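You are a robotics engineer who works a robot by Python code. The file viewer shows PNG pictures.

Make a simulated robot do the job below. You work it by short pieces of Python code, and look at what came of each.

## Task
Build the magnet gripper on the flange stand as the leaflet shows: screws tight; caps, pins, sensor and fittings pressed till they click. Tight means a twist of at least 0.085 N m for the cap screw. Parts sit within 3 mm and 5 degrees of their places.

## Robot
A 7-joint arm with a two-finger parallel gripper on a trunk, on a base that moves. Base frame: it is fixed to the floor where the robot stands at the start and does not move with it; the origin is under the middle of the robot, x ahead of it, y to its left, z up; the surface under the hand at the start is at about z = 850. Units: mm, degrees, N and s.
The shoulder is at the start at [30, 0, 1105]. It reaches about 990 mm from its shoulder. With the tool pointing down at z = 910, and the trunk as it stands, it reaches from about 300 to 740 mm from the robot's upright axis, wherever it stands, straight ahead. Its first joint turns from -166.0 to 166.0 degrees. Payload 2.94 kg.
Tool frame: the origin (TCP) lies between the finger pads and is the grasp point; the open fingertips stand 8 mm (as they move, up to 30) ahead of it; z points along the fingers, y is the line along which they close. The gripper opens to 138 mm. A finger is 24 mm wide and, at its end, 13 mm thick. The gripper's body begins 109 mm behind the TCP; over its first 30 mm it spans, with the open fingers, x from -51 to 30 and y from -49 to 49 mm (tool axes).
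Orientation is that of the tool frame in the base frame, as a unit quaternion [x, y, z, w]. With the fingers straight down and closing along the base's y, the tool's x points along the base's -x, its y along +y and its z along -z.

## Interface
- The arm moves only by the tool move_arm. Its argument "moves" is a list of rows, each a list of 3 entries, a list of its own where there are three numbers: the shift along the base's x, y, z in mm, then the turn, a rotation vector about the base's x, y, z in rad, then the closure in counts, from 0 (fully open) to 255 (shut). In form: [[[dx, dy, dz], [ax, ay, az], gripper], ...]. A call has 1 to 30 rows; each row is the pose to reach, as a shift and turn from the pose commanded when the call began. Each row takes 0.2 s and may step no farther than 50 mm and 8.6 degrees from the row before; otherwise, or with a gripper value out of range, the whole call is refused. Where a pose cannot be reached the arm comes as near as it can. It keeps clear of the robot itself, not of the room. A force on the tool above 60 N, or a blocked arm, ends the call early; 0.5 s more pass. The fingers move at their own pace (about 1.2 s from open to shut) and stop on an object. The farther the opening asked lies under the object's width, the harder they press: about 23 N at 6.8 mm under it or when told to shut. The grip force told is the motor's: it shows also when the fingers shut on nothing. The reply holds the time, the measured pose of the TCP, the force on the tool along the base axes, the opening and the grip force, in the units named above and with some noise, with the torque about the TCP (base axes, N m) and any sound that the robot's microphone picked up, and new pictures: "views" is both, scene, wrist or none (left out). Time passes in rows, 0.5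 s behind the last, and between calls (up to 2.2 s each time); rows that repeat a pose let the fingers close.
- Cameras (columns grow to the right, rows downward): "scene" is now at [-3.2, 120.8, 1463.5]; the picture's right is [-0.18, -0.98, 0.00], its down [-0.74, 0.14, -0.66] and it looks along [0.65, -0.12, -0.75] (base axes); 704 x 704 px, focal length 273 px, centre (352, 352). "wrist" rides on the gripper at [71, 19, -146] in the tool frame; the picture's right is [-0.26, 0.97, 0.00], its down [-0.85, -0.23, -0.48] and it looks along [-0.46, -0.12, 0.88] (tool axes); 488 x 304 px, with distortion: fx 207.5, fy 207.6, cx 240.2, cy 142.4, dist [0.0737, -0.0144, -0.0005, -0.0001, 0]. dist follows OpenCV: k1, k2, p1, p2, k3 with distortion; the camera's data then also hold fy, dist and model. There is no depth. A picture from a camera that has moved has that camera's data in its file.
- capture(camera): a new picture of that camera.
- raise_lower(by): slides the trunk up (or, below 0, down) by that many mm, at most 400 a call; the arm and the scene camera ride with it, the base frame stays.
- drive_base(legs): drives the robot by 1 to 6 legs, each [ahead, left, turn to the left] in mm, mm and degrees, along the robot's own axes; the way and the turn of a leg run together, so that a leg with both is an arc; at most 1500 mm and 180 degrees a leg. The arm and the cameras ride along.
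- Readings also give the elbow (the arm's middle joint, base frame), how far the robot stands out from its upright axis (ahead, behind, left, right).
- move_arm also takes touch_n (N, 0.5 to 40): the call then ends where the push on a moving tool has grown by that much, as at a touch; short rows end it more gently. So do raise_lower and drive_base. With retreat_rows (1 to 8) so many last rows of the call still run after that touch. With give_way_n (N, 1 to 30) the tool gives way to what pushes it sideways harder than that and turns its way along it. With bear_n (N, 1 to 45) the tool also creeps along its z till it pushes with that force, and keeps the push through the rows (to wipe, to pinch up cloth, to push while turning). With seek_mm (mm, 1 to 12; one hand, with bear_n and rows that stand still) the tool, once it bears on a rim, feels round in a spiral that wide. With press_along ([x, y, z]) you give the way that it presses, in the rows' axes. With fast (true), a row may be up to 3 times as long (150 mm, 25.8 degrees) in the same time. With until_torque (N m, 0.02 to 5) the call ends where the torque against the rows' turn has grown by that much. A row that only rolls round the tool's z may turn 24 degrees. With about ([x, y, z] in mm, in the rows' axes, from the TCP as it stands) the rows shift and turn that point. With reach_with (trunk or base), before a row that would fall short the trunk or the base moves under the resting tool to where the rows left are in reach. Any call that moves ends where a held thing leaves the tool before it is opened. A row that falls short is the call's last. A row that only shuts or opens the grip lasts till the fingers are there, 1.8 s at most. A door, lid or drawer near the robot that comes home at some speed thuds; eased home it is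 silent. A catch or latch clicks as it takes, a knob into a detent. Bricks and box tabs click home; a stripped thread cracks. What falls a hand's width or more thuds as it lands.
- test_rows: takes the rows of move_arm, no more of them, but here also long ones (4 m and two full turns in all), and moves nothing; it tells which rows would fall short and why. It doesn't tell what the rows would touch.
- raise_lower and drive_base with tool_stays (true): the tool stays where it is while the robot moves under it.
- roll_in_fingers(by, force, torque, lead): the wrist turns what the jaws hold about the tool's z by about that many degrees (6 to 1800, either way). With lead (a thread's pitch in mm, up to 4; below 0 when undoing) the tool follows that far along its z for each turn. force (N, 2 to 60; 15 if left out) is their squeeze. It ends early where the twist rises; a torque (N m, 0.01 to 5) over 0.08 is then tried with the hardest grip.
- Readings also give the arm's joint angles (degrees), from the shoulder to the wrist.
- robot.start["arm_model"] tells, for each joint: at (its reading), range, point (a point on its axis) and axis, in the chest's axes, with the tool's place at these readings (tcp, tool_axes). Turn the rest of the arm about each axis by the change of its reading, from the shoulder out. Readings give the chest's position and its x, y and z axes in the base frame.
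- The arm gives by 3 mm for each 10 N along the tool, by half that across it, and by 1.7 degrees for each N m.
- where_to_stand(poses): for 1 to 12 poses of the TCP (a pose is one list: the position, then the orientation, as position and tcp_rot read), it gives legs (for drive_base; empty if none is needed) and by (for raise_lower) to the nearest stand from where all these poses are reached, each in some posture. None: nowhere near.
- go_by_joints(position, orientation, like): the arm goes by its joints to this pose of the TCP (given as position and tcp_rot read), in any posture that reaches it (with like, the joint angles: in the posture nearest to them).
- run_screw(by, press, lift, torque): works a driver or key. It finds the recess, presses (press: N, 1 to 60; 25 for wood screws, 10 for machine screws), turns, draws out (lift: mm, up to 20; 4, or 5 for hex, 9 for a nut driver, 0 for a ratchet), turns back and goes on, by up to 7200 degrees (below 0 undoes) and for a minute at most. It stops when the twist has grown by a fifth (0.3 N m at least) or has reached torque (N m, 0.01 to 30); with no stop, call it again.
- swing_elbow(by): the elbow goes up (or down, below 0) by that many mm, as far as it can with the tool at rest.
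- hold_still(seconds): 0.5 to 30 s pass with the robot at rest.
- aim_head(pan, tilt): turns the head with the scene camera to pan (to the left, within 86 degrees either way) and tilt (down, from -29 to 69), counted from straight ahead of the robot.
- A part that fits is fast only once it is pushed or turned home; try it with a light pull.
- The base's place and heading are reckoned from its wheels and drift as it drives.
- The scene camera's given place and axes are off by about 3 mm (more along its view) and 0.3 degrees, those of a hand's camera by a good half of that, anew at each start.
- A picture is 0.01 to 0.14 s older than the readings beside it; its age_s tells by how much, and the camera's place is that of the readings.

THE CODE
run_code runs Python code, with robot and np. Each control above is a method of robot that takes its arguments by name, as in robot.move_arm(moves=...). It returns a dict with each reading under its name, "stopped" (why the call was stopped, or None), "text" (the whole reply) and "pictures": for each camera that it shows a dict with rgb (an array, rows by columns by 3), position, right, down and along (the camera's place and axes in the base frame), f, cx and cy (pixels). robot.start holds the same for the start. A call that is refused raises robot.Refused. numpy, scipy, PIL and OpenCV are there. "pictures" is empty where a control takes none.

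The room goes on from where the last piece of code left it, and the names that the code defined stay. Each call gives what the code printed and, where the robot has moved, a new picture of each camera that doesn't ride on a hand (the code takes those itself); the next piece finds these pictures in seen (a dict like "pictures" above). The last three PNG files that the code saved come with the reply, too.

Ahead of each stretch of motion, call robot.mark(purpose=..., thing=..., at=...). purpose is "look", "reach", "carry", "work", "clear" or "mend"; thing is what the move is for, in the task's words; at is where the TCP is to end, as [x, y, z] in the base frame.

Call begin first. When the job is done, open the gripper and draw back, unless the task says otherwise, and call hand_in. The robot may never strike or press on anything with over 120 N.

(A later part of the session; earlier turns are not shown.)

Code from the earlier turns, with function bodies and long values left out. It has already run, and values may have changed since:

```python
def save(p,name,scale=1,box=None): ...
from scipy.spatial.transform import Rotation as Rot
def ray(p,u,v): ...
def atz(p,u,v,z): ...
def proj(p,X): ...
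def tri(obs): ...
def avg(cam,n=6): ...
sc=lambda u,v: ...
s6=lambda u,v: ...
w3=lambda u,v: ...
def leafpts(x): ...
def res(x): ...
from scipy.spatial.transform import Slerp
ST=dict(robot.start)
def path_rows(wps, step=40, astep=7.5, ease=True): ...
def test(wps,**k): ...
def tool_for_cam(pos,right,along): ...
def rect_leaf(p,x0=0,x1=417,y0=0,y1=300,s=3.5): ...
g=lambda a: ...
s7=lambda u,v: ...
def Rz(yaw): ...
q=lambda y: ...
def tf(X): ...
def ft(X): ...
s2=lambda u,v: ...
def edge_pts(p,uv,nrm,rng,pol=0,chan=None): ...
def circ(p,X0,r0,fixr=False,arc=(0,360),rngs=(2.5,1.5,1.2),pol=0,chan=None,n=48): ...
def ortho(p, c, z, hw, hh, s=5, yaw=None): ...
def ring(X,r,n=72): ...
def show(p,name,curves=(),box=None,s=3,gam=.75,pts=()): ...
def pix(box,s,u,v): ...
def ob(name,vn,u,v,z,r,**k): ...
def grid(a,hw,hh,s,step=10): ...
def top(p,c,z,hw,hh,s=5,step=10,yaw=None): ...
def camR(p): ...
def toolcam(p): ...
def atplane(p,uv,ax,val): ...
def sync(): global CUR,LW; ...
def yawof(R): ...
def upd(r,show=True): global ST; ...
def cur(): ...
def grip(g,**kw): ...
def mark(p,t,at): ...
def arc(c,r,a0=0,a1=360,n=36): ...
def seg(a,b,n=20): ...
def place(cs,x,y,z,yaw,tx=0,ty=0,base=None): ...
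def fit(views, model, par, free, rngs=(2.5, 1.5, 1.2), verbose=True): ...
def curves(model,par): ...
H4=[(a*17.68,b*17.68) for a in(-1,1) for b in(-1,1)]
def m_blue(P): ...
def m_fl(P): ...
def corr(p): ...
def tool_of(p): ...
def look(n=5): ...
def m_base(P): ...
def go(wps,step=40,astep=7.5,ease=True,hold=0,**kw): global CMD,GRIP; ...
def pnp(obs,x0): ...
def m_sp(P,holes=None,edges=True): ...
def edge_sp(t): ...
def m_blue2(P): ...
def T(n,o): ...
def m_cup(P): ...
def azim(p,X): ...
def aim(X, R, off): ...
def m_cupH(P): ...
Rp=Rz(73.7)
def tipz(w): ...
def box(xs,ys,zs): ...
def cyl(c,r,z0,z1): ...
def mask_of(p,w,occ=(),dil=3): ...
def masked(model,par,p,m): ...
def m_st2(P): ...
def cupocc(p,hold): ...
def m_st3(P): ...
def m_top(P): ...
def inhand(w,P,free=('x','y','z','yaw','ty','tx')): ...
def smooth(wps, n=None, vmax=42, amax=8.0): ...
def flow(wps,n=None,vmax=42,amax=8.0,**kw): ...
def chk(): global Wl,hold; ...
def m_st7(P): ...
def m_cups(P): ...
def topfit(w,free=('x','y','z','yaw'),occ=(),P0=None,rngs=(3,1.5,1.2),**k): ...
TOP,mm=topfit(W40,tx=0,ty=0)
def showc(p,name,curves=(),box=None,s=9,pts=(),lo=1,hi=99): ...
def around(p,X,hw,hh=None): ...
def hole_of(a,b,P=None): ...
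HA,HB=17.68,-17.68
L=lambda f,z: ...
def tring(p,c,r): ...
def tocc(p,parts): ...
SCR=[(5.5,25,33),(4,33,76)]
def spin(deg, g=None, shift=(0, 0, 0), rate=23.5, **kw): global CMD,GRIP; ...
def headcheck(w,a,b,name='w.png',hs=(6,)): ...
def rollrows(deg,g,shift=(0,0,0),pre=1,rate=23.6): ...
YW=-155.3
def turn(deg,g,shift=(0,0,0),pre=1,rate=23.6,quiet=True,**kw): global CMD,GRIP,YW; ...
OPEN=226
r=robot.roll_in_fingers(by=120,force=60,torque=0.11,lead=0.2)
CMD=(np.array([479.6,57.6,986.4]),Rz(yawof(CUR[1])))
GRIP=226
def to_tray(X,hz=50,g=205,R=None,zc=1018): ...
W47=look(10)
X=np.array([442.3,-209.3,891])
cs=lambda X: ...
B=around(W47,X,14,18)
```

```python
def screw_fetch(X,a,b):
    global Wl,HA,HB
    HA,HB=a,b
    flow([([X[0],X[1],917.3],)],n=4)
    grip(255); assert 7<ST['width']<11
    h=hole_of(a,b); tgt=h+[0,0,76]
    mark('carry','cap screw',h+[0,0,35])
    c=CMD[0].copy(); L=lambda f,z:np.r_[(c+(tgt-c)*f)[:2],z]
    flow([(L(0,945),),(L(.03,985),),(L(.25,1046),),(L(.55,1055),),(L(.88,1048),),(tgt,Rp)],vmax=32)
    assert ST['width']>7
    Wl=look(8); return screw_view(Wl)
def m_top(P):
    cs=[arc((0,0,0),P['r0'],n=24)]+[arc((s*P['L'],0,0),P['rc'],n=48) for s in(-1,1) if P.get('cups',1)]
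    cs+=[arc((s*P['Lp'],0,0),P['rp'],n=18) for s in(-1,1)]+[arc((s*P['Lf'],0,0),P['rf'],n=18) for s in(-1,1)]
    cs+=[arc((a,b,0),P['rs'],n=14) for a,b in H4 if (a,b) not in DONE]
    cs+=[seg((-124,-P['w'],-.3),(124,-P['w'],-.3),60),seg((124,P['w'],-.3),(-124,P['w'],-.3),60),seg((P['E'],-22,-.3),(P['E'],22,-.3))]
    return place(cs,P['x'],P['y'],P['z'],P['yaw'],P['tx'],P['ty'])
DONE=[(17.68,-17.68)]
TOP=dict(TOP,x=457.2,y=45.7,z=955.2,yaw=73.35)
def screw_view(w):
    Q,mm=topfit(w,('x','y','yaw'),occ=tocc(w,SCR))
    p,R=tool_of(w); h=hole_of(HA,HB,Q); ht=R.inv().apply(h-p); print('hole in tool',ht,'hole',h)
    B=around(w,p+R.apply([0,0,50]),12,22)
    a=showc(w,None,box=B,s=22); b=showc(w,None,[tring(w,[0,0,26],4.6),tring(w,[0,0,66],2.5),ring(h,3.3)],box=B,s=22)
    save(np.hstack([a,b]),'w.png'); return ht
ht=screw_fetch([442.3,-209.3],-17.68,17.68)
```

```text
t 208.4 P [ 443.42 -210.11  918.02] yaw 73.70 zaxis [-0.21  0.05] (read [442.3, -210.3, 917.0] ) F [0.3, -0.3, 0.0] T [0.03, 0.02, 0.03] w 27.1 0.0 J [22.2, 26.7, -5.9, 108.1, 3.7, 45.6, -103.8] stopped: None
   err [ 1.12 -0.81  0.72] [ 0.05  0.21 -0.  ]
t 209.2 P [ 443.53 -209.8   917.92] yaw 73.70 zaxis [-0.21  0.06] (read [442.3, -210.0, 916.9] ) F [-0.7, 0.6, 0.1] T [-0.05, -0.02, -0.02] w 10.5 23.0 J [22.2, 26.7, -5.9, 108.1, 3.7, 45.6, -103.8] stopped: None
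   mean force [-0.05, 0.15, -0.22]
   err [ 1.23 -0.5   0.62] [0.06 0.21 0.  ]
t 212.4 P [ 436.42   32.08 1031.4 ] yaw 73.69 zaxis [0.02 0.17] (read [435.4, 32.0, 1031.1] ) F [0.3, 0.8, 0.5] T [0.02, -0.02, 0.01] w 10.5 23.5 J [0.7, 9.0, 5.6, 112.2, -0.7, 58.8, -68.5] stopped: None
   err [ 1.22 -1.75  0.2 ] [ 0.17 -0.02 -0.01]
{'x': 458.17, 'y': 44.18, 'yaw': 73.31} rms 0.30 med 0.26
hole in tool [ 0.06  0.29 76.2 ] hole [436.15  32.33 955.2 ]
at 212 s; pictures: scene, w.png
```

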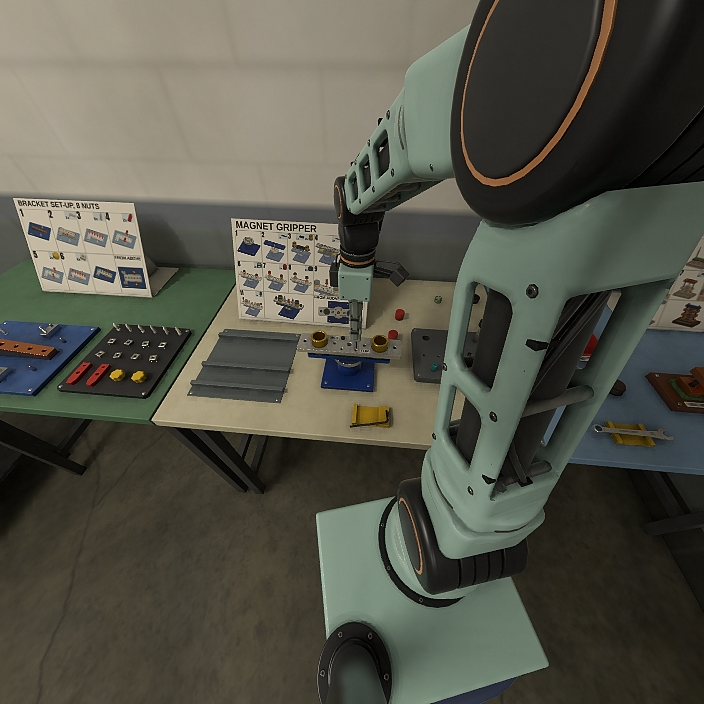

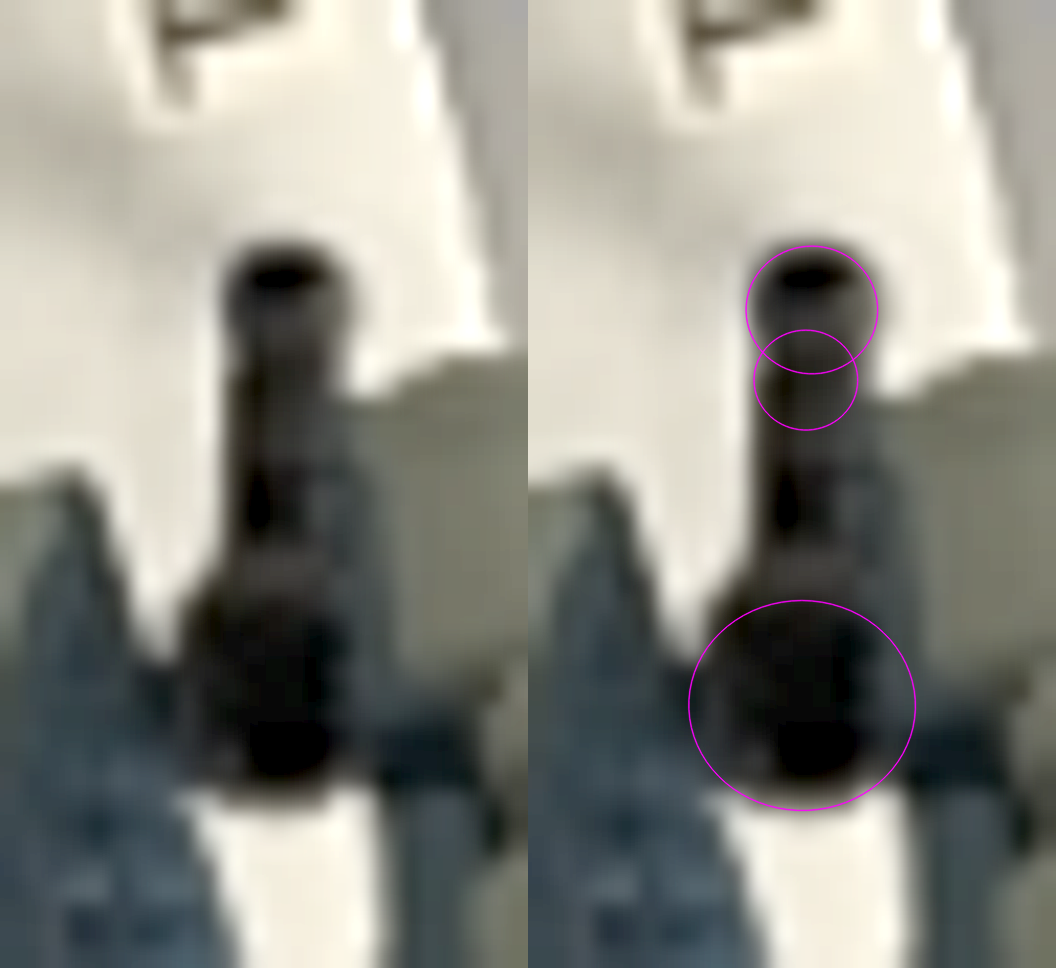

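```python
def screw_down(dx=0,dy=0):
    t0=CMD[0]+Rp.apply([dx,dy,0]); z=t0[2]; t0[2]=0
    r=go([(t0+[0,0,z-5],),(t0+[0,0,984],)],touch_n=4,step=5)
    global Wl
    Wl=look(6)
    Q,mm=topfit(Wl,('x','y','yaw'),occ=tocc(Wl,SCR))
    p,R=tool_of(Wl); h=hole_of(HA,HB,Q); ht=R.inv().apply(h-p); print('hole in tool',ht,'hole',h)
    showc(Wl,'w.png',box=(205,70,275,150),s=10); return ht
ht=screw_down(0.2,0.1)
```

```text
t 215.2 P [435.63  33.39 990.54] yaw 73.71 zaxis [-0.04  0.25] (read [435.7, 33.8, 992.0] ) F [0.9, 1.0, -0.3] T [0.0, -0.03, 0.01] w 10.5 23.2 J [0.6, 12.2, 5.6, 115.4, -1.1, 52.4, -68.1] stopped: stopped in row 11: the force on the tool changed by as much as was asked; the commanded pose now lies on the row's line, as far along as the tool got
   stopped in row 11 the force on the tool changed by as much as was asked; the commanded pose now lies on the row's line, as far along as the tool got
   err [ 0.59 -0.27  0.  ] [0.25 0.04 0.01]
{'x': 457.09, 'y': 44.93, 'yaw': 72.59} rms 0.31 med 0.20
hole in tool [ 0.38  0.59 35.34] hole [434.94  33.35 955.2 ]
at 215 s; pictures: scene, w.png
```

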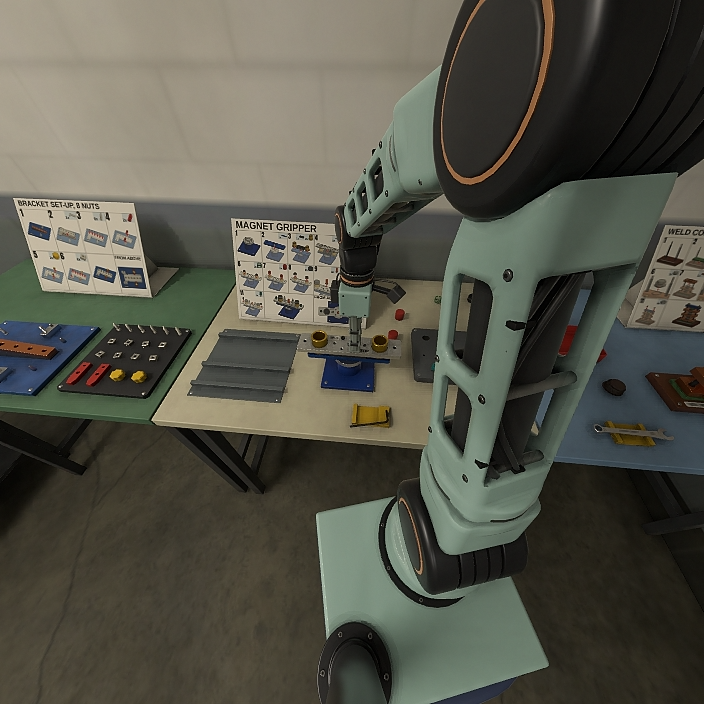

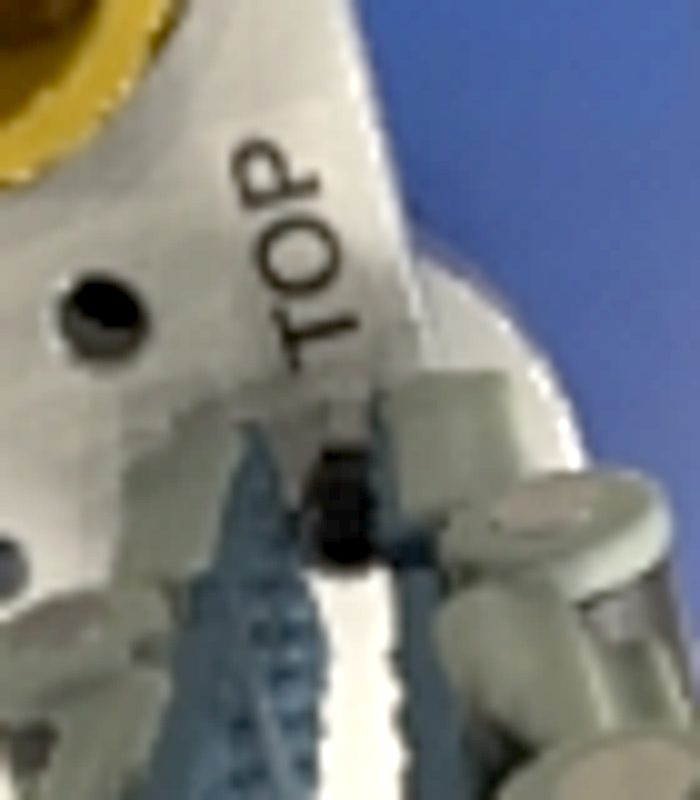

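```python
ZMIN=986.7
def run_down(maxn=9):
    global YW
    YW=yawof(CMD[1]); tot=0
    for i in range(maxn):
        if i: turn(135-YW,OPEN)
        deg=-147-YW; y0=YW
        dz=max(deg/360*.8-(0.9 if i==0 else 0),ZMIN-CMD[0][2]); dz=min(dz,0)
        r=turn(deg,255,shift=(0,0,dz),pre=1 if i else 0,until_torque=0.1); tot+=y0-YW
        if r['stopped'] or abs(r['force'][2])>6: break
    print('total',tot); return tot
mark('work','cap screw',[CMD[0][0],CMD[0][1],ZMIN])
tot=run_down(8)
```

```text
t 217.7 turned -221 yaw -147.4 P [435.41  33.31 992.46] F [0.4, -1.4, 3.5] T [-0.07, 0.02, -0.02] w 10.5 J -24.6 146.7 None {}
t 221.0 turned 282 yaw 135.4 P [434.63  32.92 989.48] F [-0.4, 0.5, 1.2] T [-0.01, 0.01, -0.02] w 16.0 J 9.2 -127.1 None {}
t 224.4 turned -282 yaw -147.2 P [434.46  31.88 990.44] F [-1.4, -1.9, 3.0] T [-0.07, 0.06, 0.02] w 8.5 J -23.1 146.9 None {}
t 228.1 turned 282 yaw 135.3 P [435.7   33.8  988.16] F [0.0, -0.3, 1.2] T [0.0, -0.02, -0.04] w 16.0 J 10.5 -126.5 None {}
t 231.4 turned -282 yaw -147.2 P [436.29  32.93 989.24] F [0.6, -0.6, 0.6] T [-0.01, 0.03, 0.01] w 9.6 J -22.1 147.0 None {}
t 234.7 turned 282 yaw 135.1 P [435.53  32.9  988.83] F [-0.1, 0.6, 0.4] T [-0.03, -0.01, 0.0] w 15.5 J 11.4 -126.2 None {}
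t 238.1 turned -282 yaw -147.0 P [435.5   32.24 988.9 ] F [-0.1, 0.2, 1.0] T [-0.01, 0.0, 0.0] w 10.0 J -21.3 146.7 None {}
t 241.4 turned 282 yaw 135.0 P [436.23  32.55 988.64] F [0.2, 0.2, -0.2] T [-0.01, 0.0, -0.02] w 16.0 J 11.9 -126.1 None {}
t 244.7 turned -282 yaw -147.4 P [436.32  31.46 988.69] F [-0.7, 0.2, 0.0] T [-0.02, 0.04, -0.01] w 8.7 J -21.4 147.6 None {}
t 248.2 turned 282 yaw 135.0 P [434.56  33.2  987.  ] F [-0.5, 0.0, 0.1] T [0.03, 0.0, -0.01] w 16.0 J 12.3 -125.7 None {}
t 251.4 turned -282 yaw -147.3 P [435.54  31.92 987.09] F [2.6, 0.3, 0.8] T [-0.04, 0.0, 0.01] w 8.7 J -21.2 147.3 None {}
t 254.7 turned 282 yaw 135.3 P [435.71  32.76 988.19] F [-0.2, 0.6, 0.2] T [0.02, 0.06, 0.02] w 15.9 J 12.4 -125.9 None {}
t 257.3 turned -167 yaw -31.8 P [433.88  33.87 986.86] F [-1.2, -0.5, 1.0] T [0.01, 0.05, 0.05] w 8.9 J -7.7 36.3 stopped in row 10: the torque grew by the amount asked; the commanded pose is now the measured one {}
total 1797.5447947855184
at 257 s; pictures: scene
```

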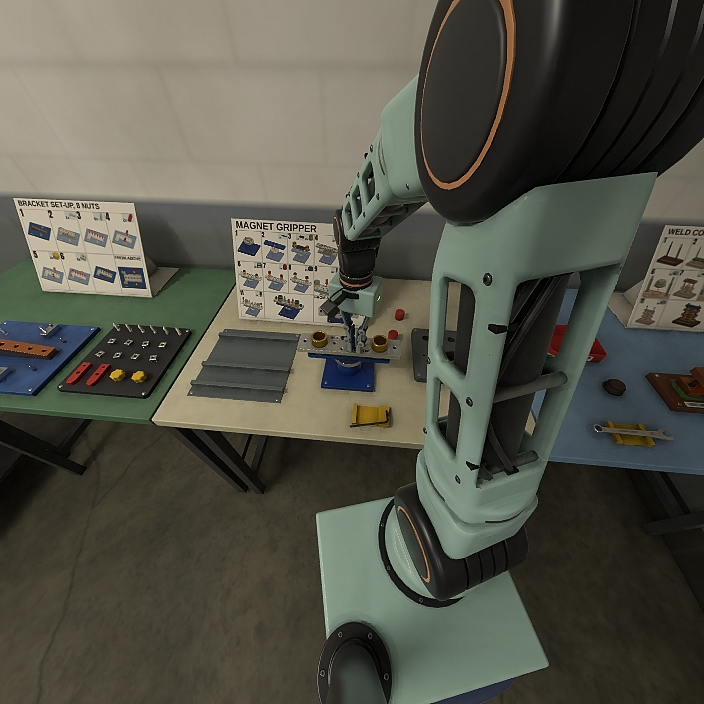

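```python
def tighten(tq=0.115,by=120):
    global CMD,GRIP
    r=robot.roll_in_fingers(by=by,force=60,torque=tq,lead=0.2); upd(r)
    CMD=(CUR[0].copy(),Rz(yawof(CUR[1]))); GRIP=226
    return r
r=tighten()
W48=look(10)
DONE.append((HA,HB))
Q,mm=headcheck(W48,HA,HB,hs=(5,))
show(W48,'w0.png',curves(mm,Q),s=3)
```

```text
t 264.8 P [437.1   33.24 986.62] yaw -152.16 zaxis [ 0.29 -0.31] (read [435.4, 32.7, 986.5] ) F [-0.9, -0.4, 0.2] T [0.01, -0.01, 0.03] w 14.9 0.0 J [-21.9, 13.0, -19.2, 115.9, 5.1, 51.7, 152.2] stopped: None
   mean force [-0.2, -0.1, -0.15]
   fingers rolled 120.0
   strokes 2
{'x': 457.49, 'y': 44.06, 'z': 954.45, 'yaw': 73.5} rms 0.45 med 0.24
hole in tool [-1.98  0.02 32.17]
at 265 s; pictures: scene, w.png, w0.png
```

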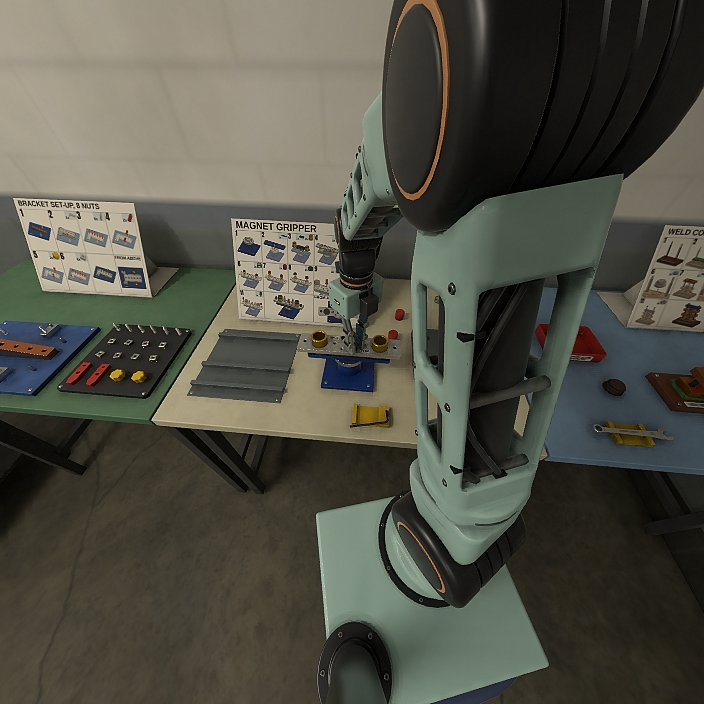

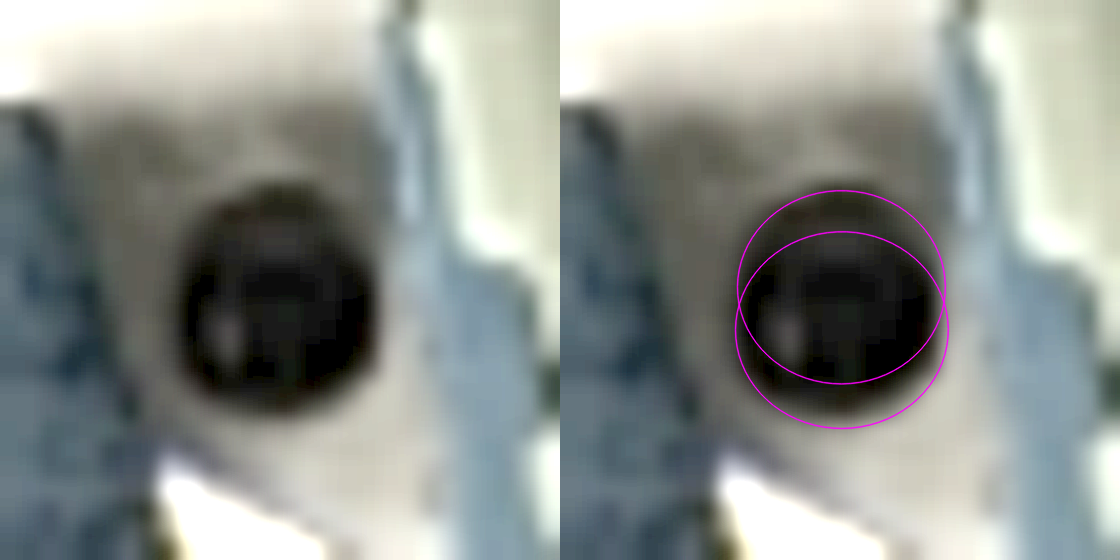

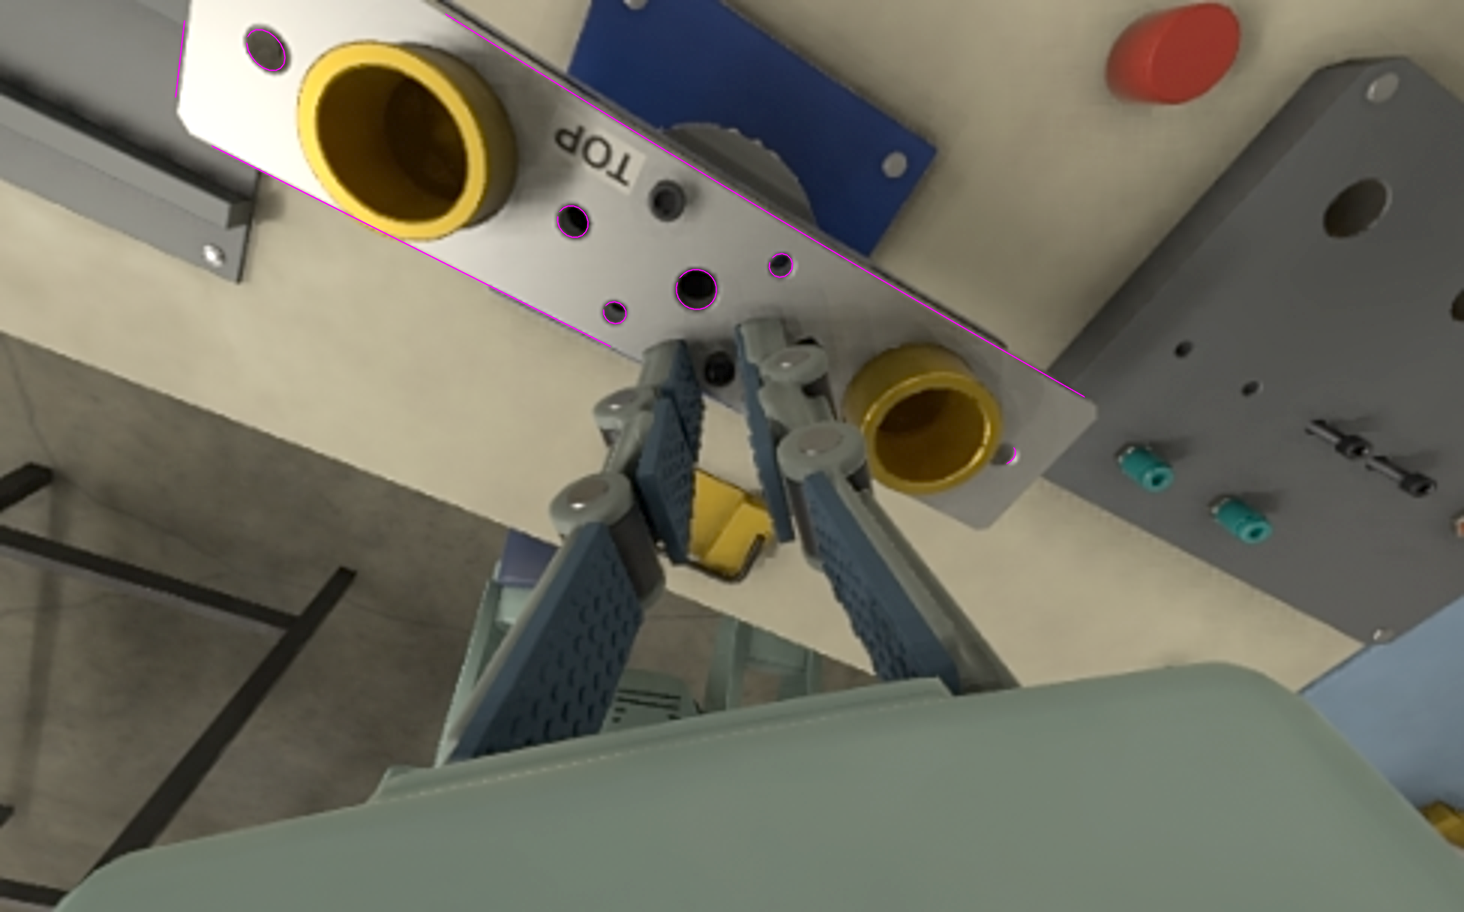

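```python
YW=yawof(CMD[1])
turn(150,OPEN,shift=tuple(np.array([435.3,32.9,986.6])-CMD[0]),pre=0)
for i in range(9):
    r=turn(-8,255,pre=1 if i==0 else 0,rate=4.1)
```

```text
t 266.6 turned 150 yaw -2.0 P [436.02  32.94 987.16] F [-0.7, 0.2, 1.3] T [-0.01, -0.01, 0.0] w 14.9 J -3.6 6.2 None {}
t 268.0 turned -8 yaw -10.1 P [433.26  32.57 987.21] F [-0.6, -0.6, 0.3] T [-0.02, 0.01, 0.01] w 9.6 J -4.6 14.1 None {}
t 268.7 turned -8 yaw -18.1 P [435.21  32.09 987.46] F [0.0, 0.9, 0.1] T [0.02, -0.01, -0.01] w 9.6 J -5.6 22.0 None {}
t 269.4 turned -8 yaw -26.2 P [434.72  34.09 986.24] F [0.5, -0.1, 0.5] T [0.0, -0.02, -0.03] w 8.8 J -6.6 29.9 None {}
t 270.1 turned -8 yaw -33.9 P [434.21  32.61 987.21] F [0.3, 1.2, -0.7] T [0.01, 0.01, 0.11] w 8.8 J -7.4 37.2 None {}
t 270.8 turned -8 yaw -42.0 P [435.17  33.56 986.38] F [1.2, 2.6, -0.1] T [0.06, -0.02, 0.12] w 9.2 J -8.1 44.7 None {}
t 271.4 turned -8 yaw -50.0 P [435.59  32.3  986.77] F [1.5, 1.9, 0.3] T [0.07, -0.04, 0.09] w 9.5 J -9.2 52.7 None {}
t 272.1 turned -8 yaw -57.9 P [436.55  33.08 987.37] F [1.6, 2.3, 0.4] T [0.02, -0.04, 0.06] w 10.1 J -10.0 60.2 None {}
t 272.8 turned -8 yaw -66.1 P [435.38  34.2  985.91] F [3.0, -1.0, -0.3] T [-0.05, -0.08, 0.0] w 10.1 J -11.4 69.0 None {}
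t 273.6 turned -8 yaw -74.3 P [434.92  33.48 986.  ] F [2.5, 1.9, 1.6] T [0.07, -0.08, -0.01] w 9.5 J -12.1 76.4 None {}
at 274 s; pictures: scene
```

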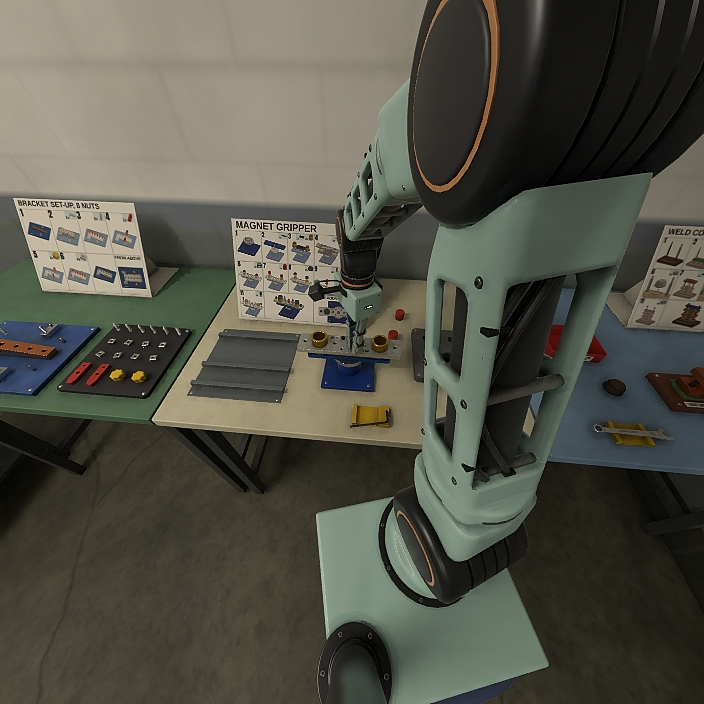

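```python
def to_tray(X,hz=46,g=205,R=None,zc=1018):
    R=R or Rp; c=CMD[0].copy(); hov=np.array(X)+[0,0,hz]; L=lambda f,z:np.r_[(c+(hov-c)*f)[:2],z]
    y0=yawof(CMD[1]); y1=yawof(R); assert abs(y1-y0)<178; sl=lambda f:Rz(y0+(y1-y0)*f)
    return flow([(L(0,c[2]+(zc-c[2])*.55),sl(.05)),(L(.12,zc),sl(.2),g),(L(.58,zc-2),sl(.7),g),(L(.95,hov[2]+35),sl(.97),g),(hov,R,g)])
def screw_hover(X):
    global Wl
    Wl=look(10); B=around(Wl,X,14,18)
    save(np.hstack([showc(Wl,None,box=B,s=20),showc(Wl,None,cs(X),box=B,s=20)]),'w.png'); return B
mark('clear','cap screw',CMD[0]+[0,0,30])
grip(OPEN)
X=np.array([431.2,-247.4,891])
mark('reach','cap screw',[X[0],X[1],917.3])
to_tray(X); B=screw_hover(X)
```

```text
t 274.1 P [432.93  32.25 985.06] yaw -74.35 zaxis [ 0.1  -0.12] (read [434.7, 31.8, 985.9] ) F [-0.8, 0.3, -0.4] T [0.01, 0.02, -0.02] w 15.6 0.1 J [-12.3, 12.4, -8.6, 116.4, 2.1, 51.3, 76.9] stopped: None
   mean force [0.89, 0.68, 1.26]
   err [-2.37 -0.65 -1.54] [-0.12 -0.11 -0.2 ]
t 278.9 P [ 431.4  -246.66  937.05] yaw 73.87 zaxis [-0.03  0.42] (read [431.6, -246.7, 936.5] ) F [0.1, 0.1, -0.2] T [-0.01, 0.01, 0.0] w 27.0 0.0 J [30.1, 25.7, -2.2, 105.7, 1.7, 49.0, -107.2] stopped: None
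   err [0.2  0.74 0.05] [0.42 0.03 0.17]
at 279 s; pictures: scene, w.png
```

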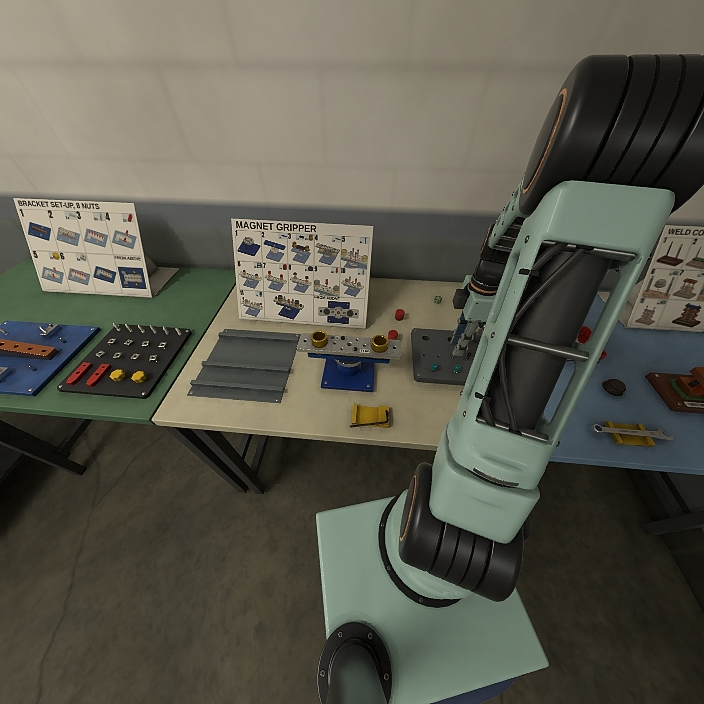

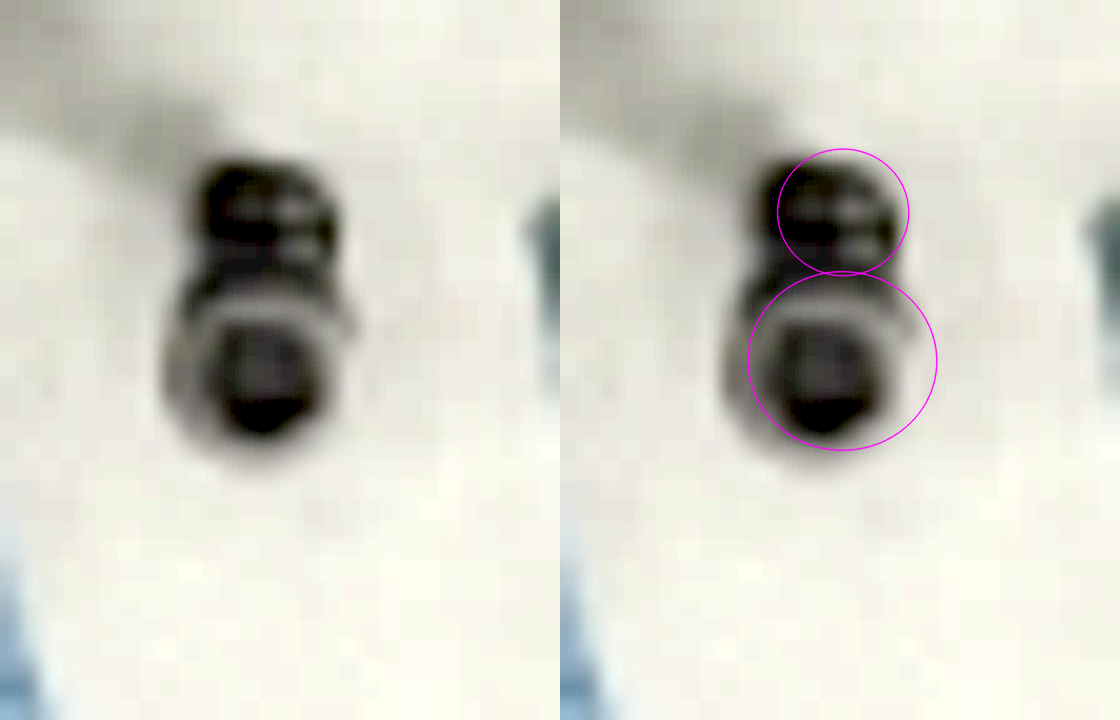

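```python
X=atz(Wl,*pix(B,20,260,376),891); print(X)
ht=screw_fetch(X,17.68,17.68)
```

```text
[ 432.52 -247.31  891.  ]
t 280.0 P [ 431.92 -248.8   918.29] yaw 73.85 zaxis [-0.03  0.37] (read [430.8, -248.1, 917.8] ) F [0.4, -0.8, -0.2] T [0.01, -0.03, -0.01] w 27.0 0.0 J [30.2, 27.7, -2.1, 106.1, 1.8, 46.4, -107.1] stopped: None
   err [-0.6  -1.49  0.99] [0.37 0.03 0.15]
t 280.8 P [ 431.56 -247.58  919.07] yaw 73.82 zaxis [-0.46  0.43] (read [431.1, -247.9, 918.1] ) F [1.2, -0.1, 0.6] T [0.02, 0.05, 0.01] w 9.9 22.3 J [30.0, 27.9, -2.2, 105.8, 1.6, 47.0, -106.9] stopped: None
   mean force [-0.14, 0.02, 0.45]
   err [-0.96 -0.27  1.77] [0.43 0.46 0.12]
t 284.4 P [ 445.24   67.82 1032.39] yaw 73.74 zaxis [-0.34  0.29] (read [444.6, 65.4, 1031.6] ) F [-0.3, 0.2, 0.3] T [0.01, -0.01, -0.02] w 9.9 22.8 J [2.2, 11.2, 12.4, 109.5, -2.3, 59.8, -62.7] stopped: None
   err [-0.09  0.11  1.19] [0.29 0.34 0.04]
{'x': 458.42, 'y': 46.66, 'yaw': 73.02} rms 0.32 med 0.20
hole in tool [-1.03 -1.67 77.19] hole [446.67  68.73 955.2 ]
at 284 s; pictures: scene, w.png
```

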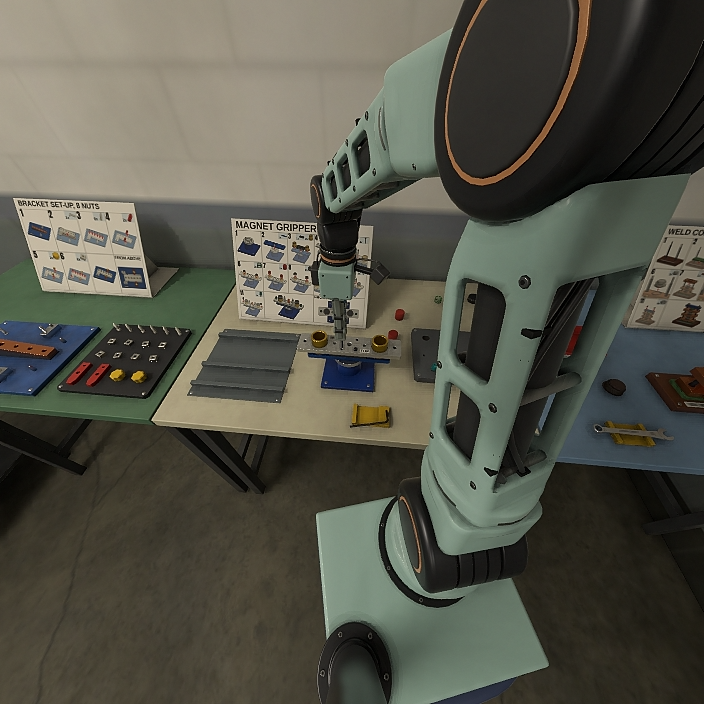

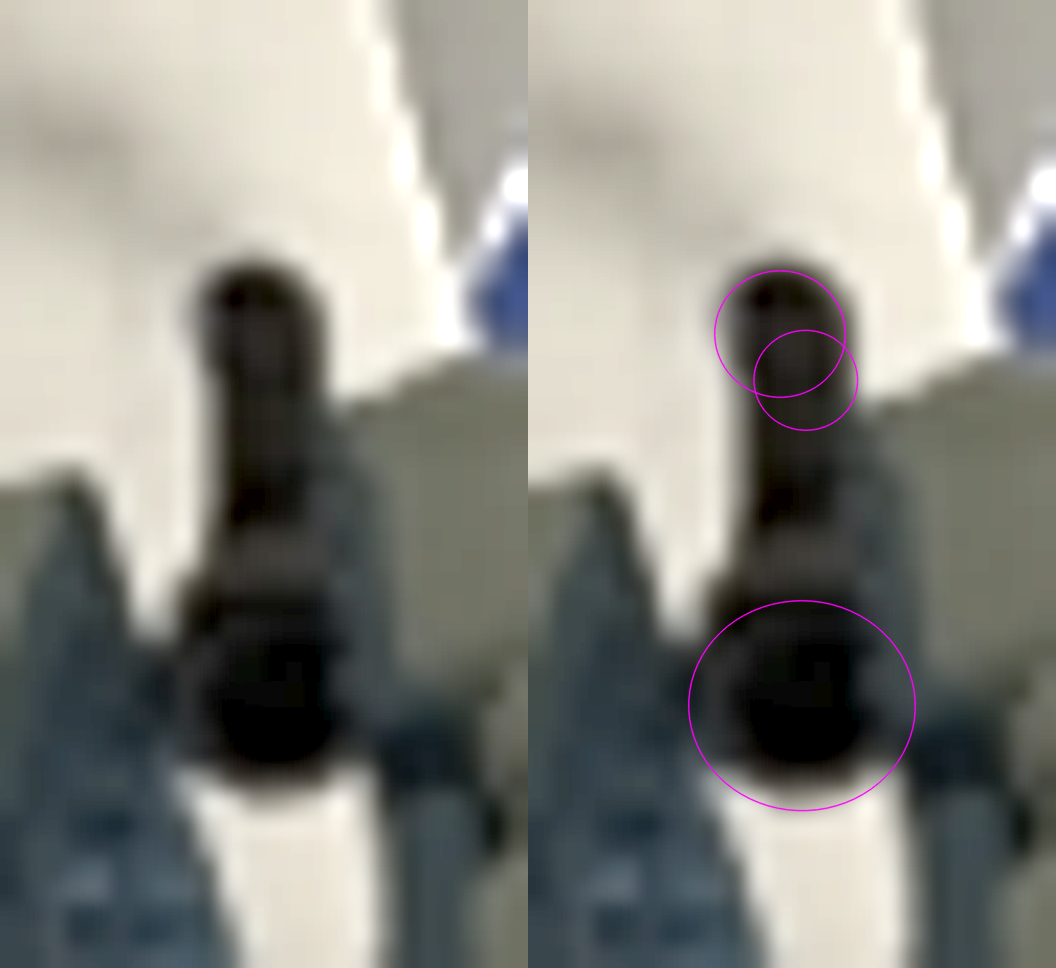

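```python
ht=screw_down(-0.9,-1.2)
```

```text
t 287.1 P [445.66  68.58 992.32] yaw 73.80 zaxis [-0.39  0.34] (read [446.3, 66.7, 992.4] ) F [0.2, 0.6, 0.6] T [-0.02, -0.01, -0.02] w 9.9 22.4 J [1.8, 14.5, 12.3, 112.4, -3.3, 53.7, -61.8] stopped: stopped in row 11: the force on the tool changed by as much as was asked; the commanded pose now lies on the row's line, as far along as the tool got
   stopped in row 11 the force on the tool changed by as much as was asked; the commanded pose now lies on the row's line, as far along as the tool got
   err [-1.08  0.35  0.  ] [0.34 0.39 0.1 ]
{'x': 456.68, 'y': 45.81, 'yaw': 73.06} rms 0.31 med 0.18
hole in tool [ 1.02  0.21 37.11] hole [444.92  67.88 955.2 ]
at 287 s; pictures: scene, w.png
```

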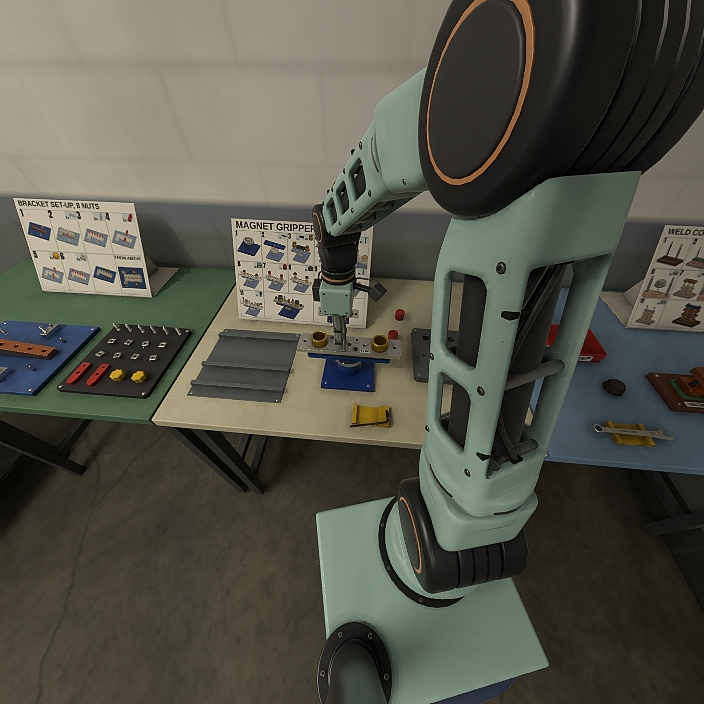

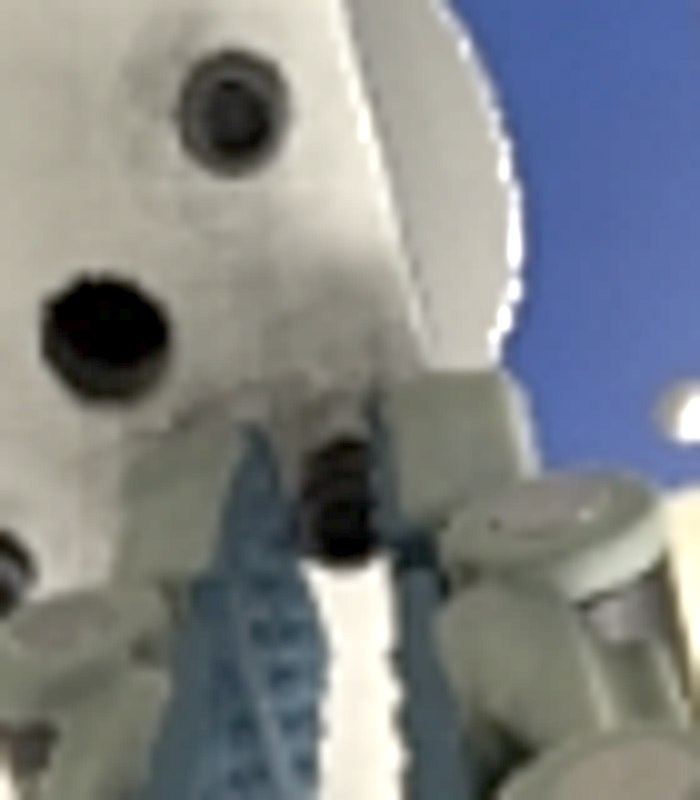

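```python
def run_down(xy,maxn=8):
    global YW
    YW=yawof(CMD[1]); tot=0
    for i in range(maxn):
        if i:
            zt=max(ZMIN,min(CMD[0][2],990.2-tot/360*.8))
            turn(135-YW,OPEN,shift=(xy[0]-CMD[0][0],xy[1]-CMD[0][1],zt-CMD[0][2]))
        deg=-147-YW; y0=YW
        dz=min(0,max(deg/360*.8-(0.7 if i==0 else 0),ZMIN-CMD[0][2]))
        r=turn(deg,255,shift=((xy[0]-CMD[0][0]),(xy[1]-CMD[0][1]),dz),pre=1 if i else 0,until_torque=0.1); tot+=y0-YW
        if r['stopped'] or abs(r['force'][2])>7: break
    print('total',tot); return tot,r
mark('work','cap screw',[CMD[0][0],CMD[0][1],ZMIN])
tot,r=run_down([445.6,67.8],7)
if r['stopped']:
    r=turn(-7,255,pre=0,rate=3.6)
```

```text
t 289.5 turned -221 yaw -147.3 P [443.72  66.84 990.91] F [-0.7, -3.9, 0.0] T [-0.05, -0.01, 0.01] w 9.9 J -26.2 151.9 None {}
t 292.7 turned 282 yaw 135.2 P [444.56  66.85 989.27] F [-0.3, -0.6, 0.4] T [0.02, -0.01, -0.01] w 16.2 J 9.8 -119.6 None {}
t 296.0 turned -282 yaw -147.4 P [444.32  66.63 989.32] F [-0.1, -2.4, 1.8] T [-0.03, -0.03, -0.03] w 8.9 J -26.1 151.6 None {}
t 299.3 turned 282 yaw 135.1 P [444.65  67.45 989.54] F [-0.3, 0.4, -0.4] T [0.0, 0.01, -0.03] w 16.2 J 10.2 -119.3 None {}
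t 302.8 turned -282 yaw -147.4 P [444.47  67.32 989.38] F [2.9, -0.8, 2.1] T [0.01, -0.03, 0.01] w 9.0 J -25.8 151.7 None {}
t 306.0 turned 282 yaw 135.1 P [445.33  67.53 988.22] F [0.8, -0.6, -0.3] T [0.01, 0.03, 0.02] w 15.9 J 10.5 -119.2 None {}
t 309.5 turned -282 yaw -147.0 P [446.76  67.35 988.83] F [1.9, -3.2, -0.2] T [-0.04, -0.07, 0.02] w 8.7 J -26.0 151.7 None {}
t 312.8 turned 282 yaw 135.1 P [445.54  67.96 989.42] F [-0.2, 0.2, 0.7] T [0.01, 0.01, -0.03] w 16.1 J 10.5 -118.9 None {}
t 316.0 turned -282 yaw -147.1 P [445.22  66.13 987.9 ] F [2.2, -1.5, -0.6] T [-0.01, -0.05, 0.03] w 8.8 J -25.9 151.5 None {}
t 319.3 turned 282 yaw 135.2 P [444.06  67.78 986.89] F [0.6, -0.3, 0.3] T [-0.02, -0.01, 0.0] w 16.0 J 10.6 -118.9 None {}
t 322.8 turned -282 yaw -147.3 P [444.6   66.74 987.18] F [2.0, -2.1, -1.2] T [-0.07, 0.01, -0.01] w 8.5 J -26.1 151.6 None {}
t 326.1 turned 282 yaw 135.3 P [445.24  68.42 986.06] F [0.7, -0.1, -0.2] T [-0.02, 0.0, -0.02] w 15.9 J 10.7 -119.1 None {}
t 328.8 turned -169 yaw -34.3 P [444.82  67.15 987.37] F [-0.8, 0.5, -0.4] T [0.02, 0.04, 0.01] w 8.6 J -10.8 42.3 stopped in row 9: the torque grew by the amount asked; the commanded pose is now the measured one {}
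total 1799.9543266694538
t 329.4 turned -7 yaw -40.9 P [444.63  68.09 986.76] F [0.1, -0.3, -0.7] T [-0.02, -0.02, 0.11] w 9.3 J -11.7 48.6 None {}
at 329 s; pictures: scene
```

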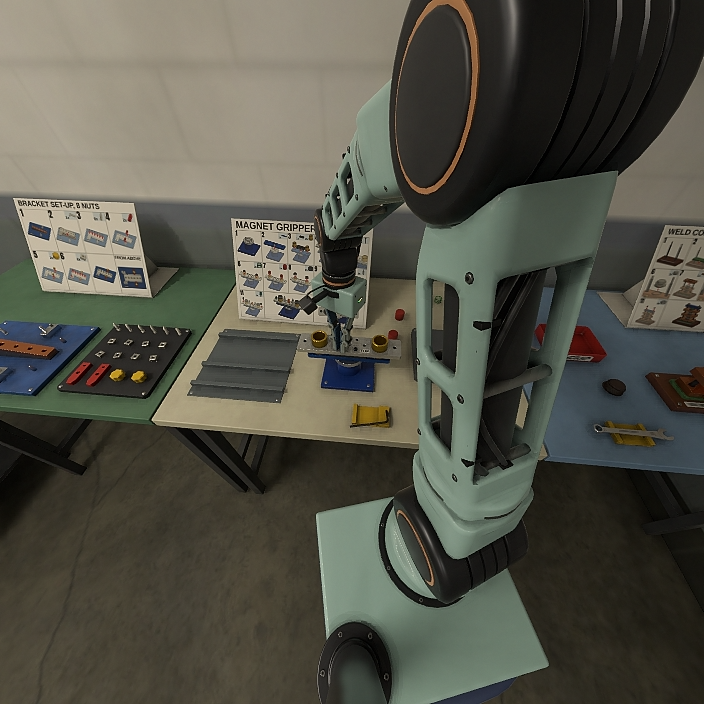

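```python
DONE.append((HA,HB))
mark('clear','cap screw',CMD[0]+[0,0,30])
grip(OPEN)
X=np.array([420.9,-285.9,891])
mark('reach','cap screw',[X[0],X[1],917.3])
to_tray(X); B=screw_hover(X); W49=Wl
show(Wl,'w0.png',s=3)
```

```text
t 329.9 P [443.25  67.16 986.72] yaw -41.19 zaxis [0.14 0.46] (read [443.4, 66.4, 986.7] ) F [0.3, -0.5, -0.6] T [-0.05, 0.0, 0.04] w 16.1 0.1 J [-11.8, 14.1, -3.2, 113.6, 1.5, 52.1, 48.9] stopped: None
   mean force [0.33, 0.08, -0.05]
   err [-2.35 -0.64  0.02] [ 0.46 -0.14  0.07]
t 334.0 P [ 419.63 -284.98  936.73] yaw 73.98 zaxis [-0.29  0.11] (read [420.8, -286.7, 935.6] ) F [-0.5, -0.6, -0.4] T [0.0, 0.01, 0.01] w 27.2 0.1 J [34.0, 27.5, -2.9, 102.7, 1.7, 50.1, -111.5] stopped: None
   err [-1.27  0.92 -0.27] [0.11 0.29 0.28]
at 334 s; pictures: scene, w.png, w0.png
```

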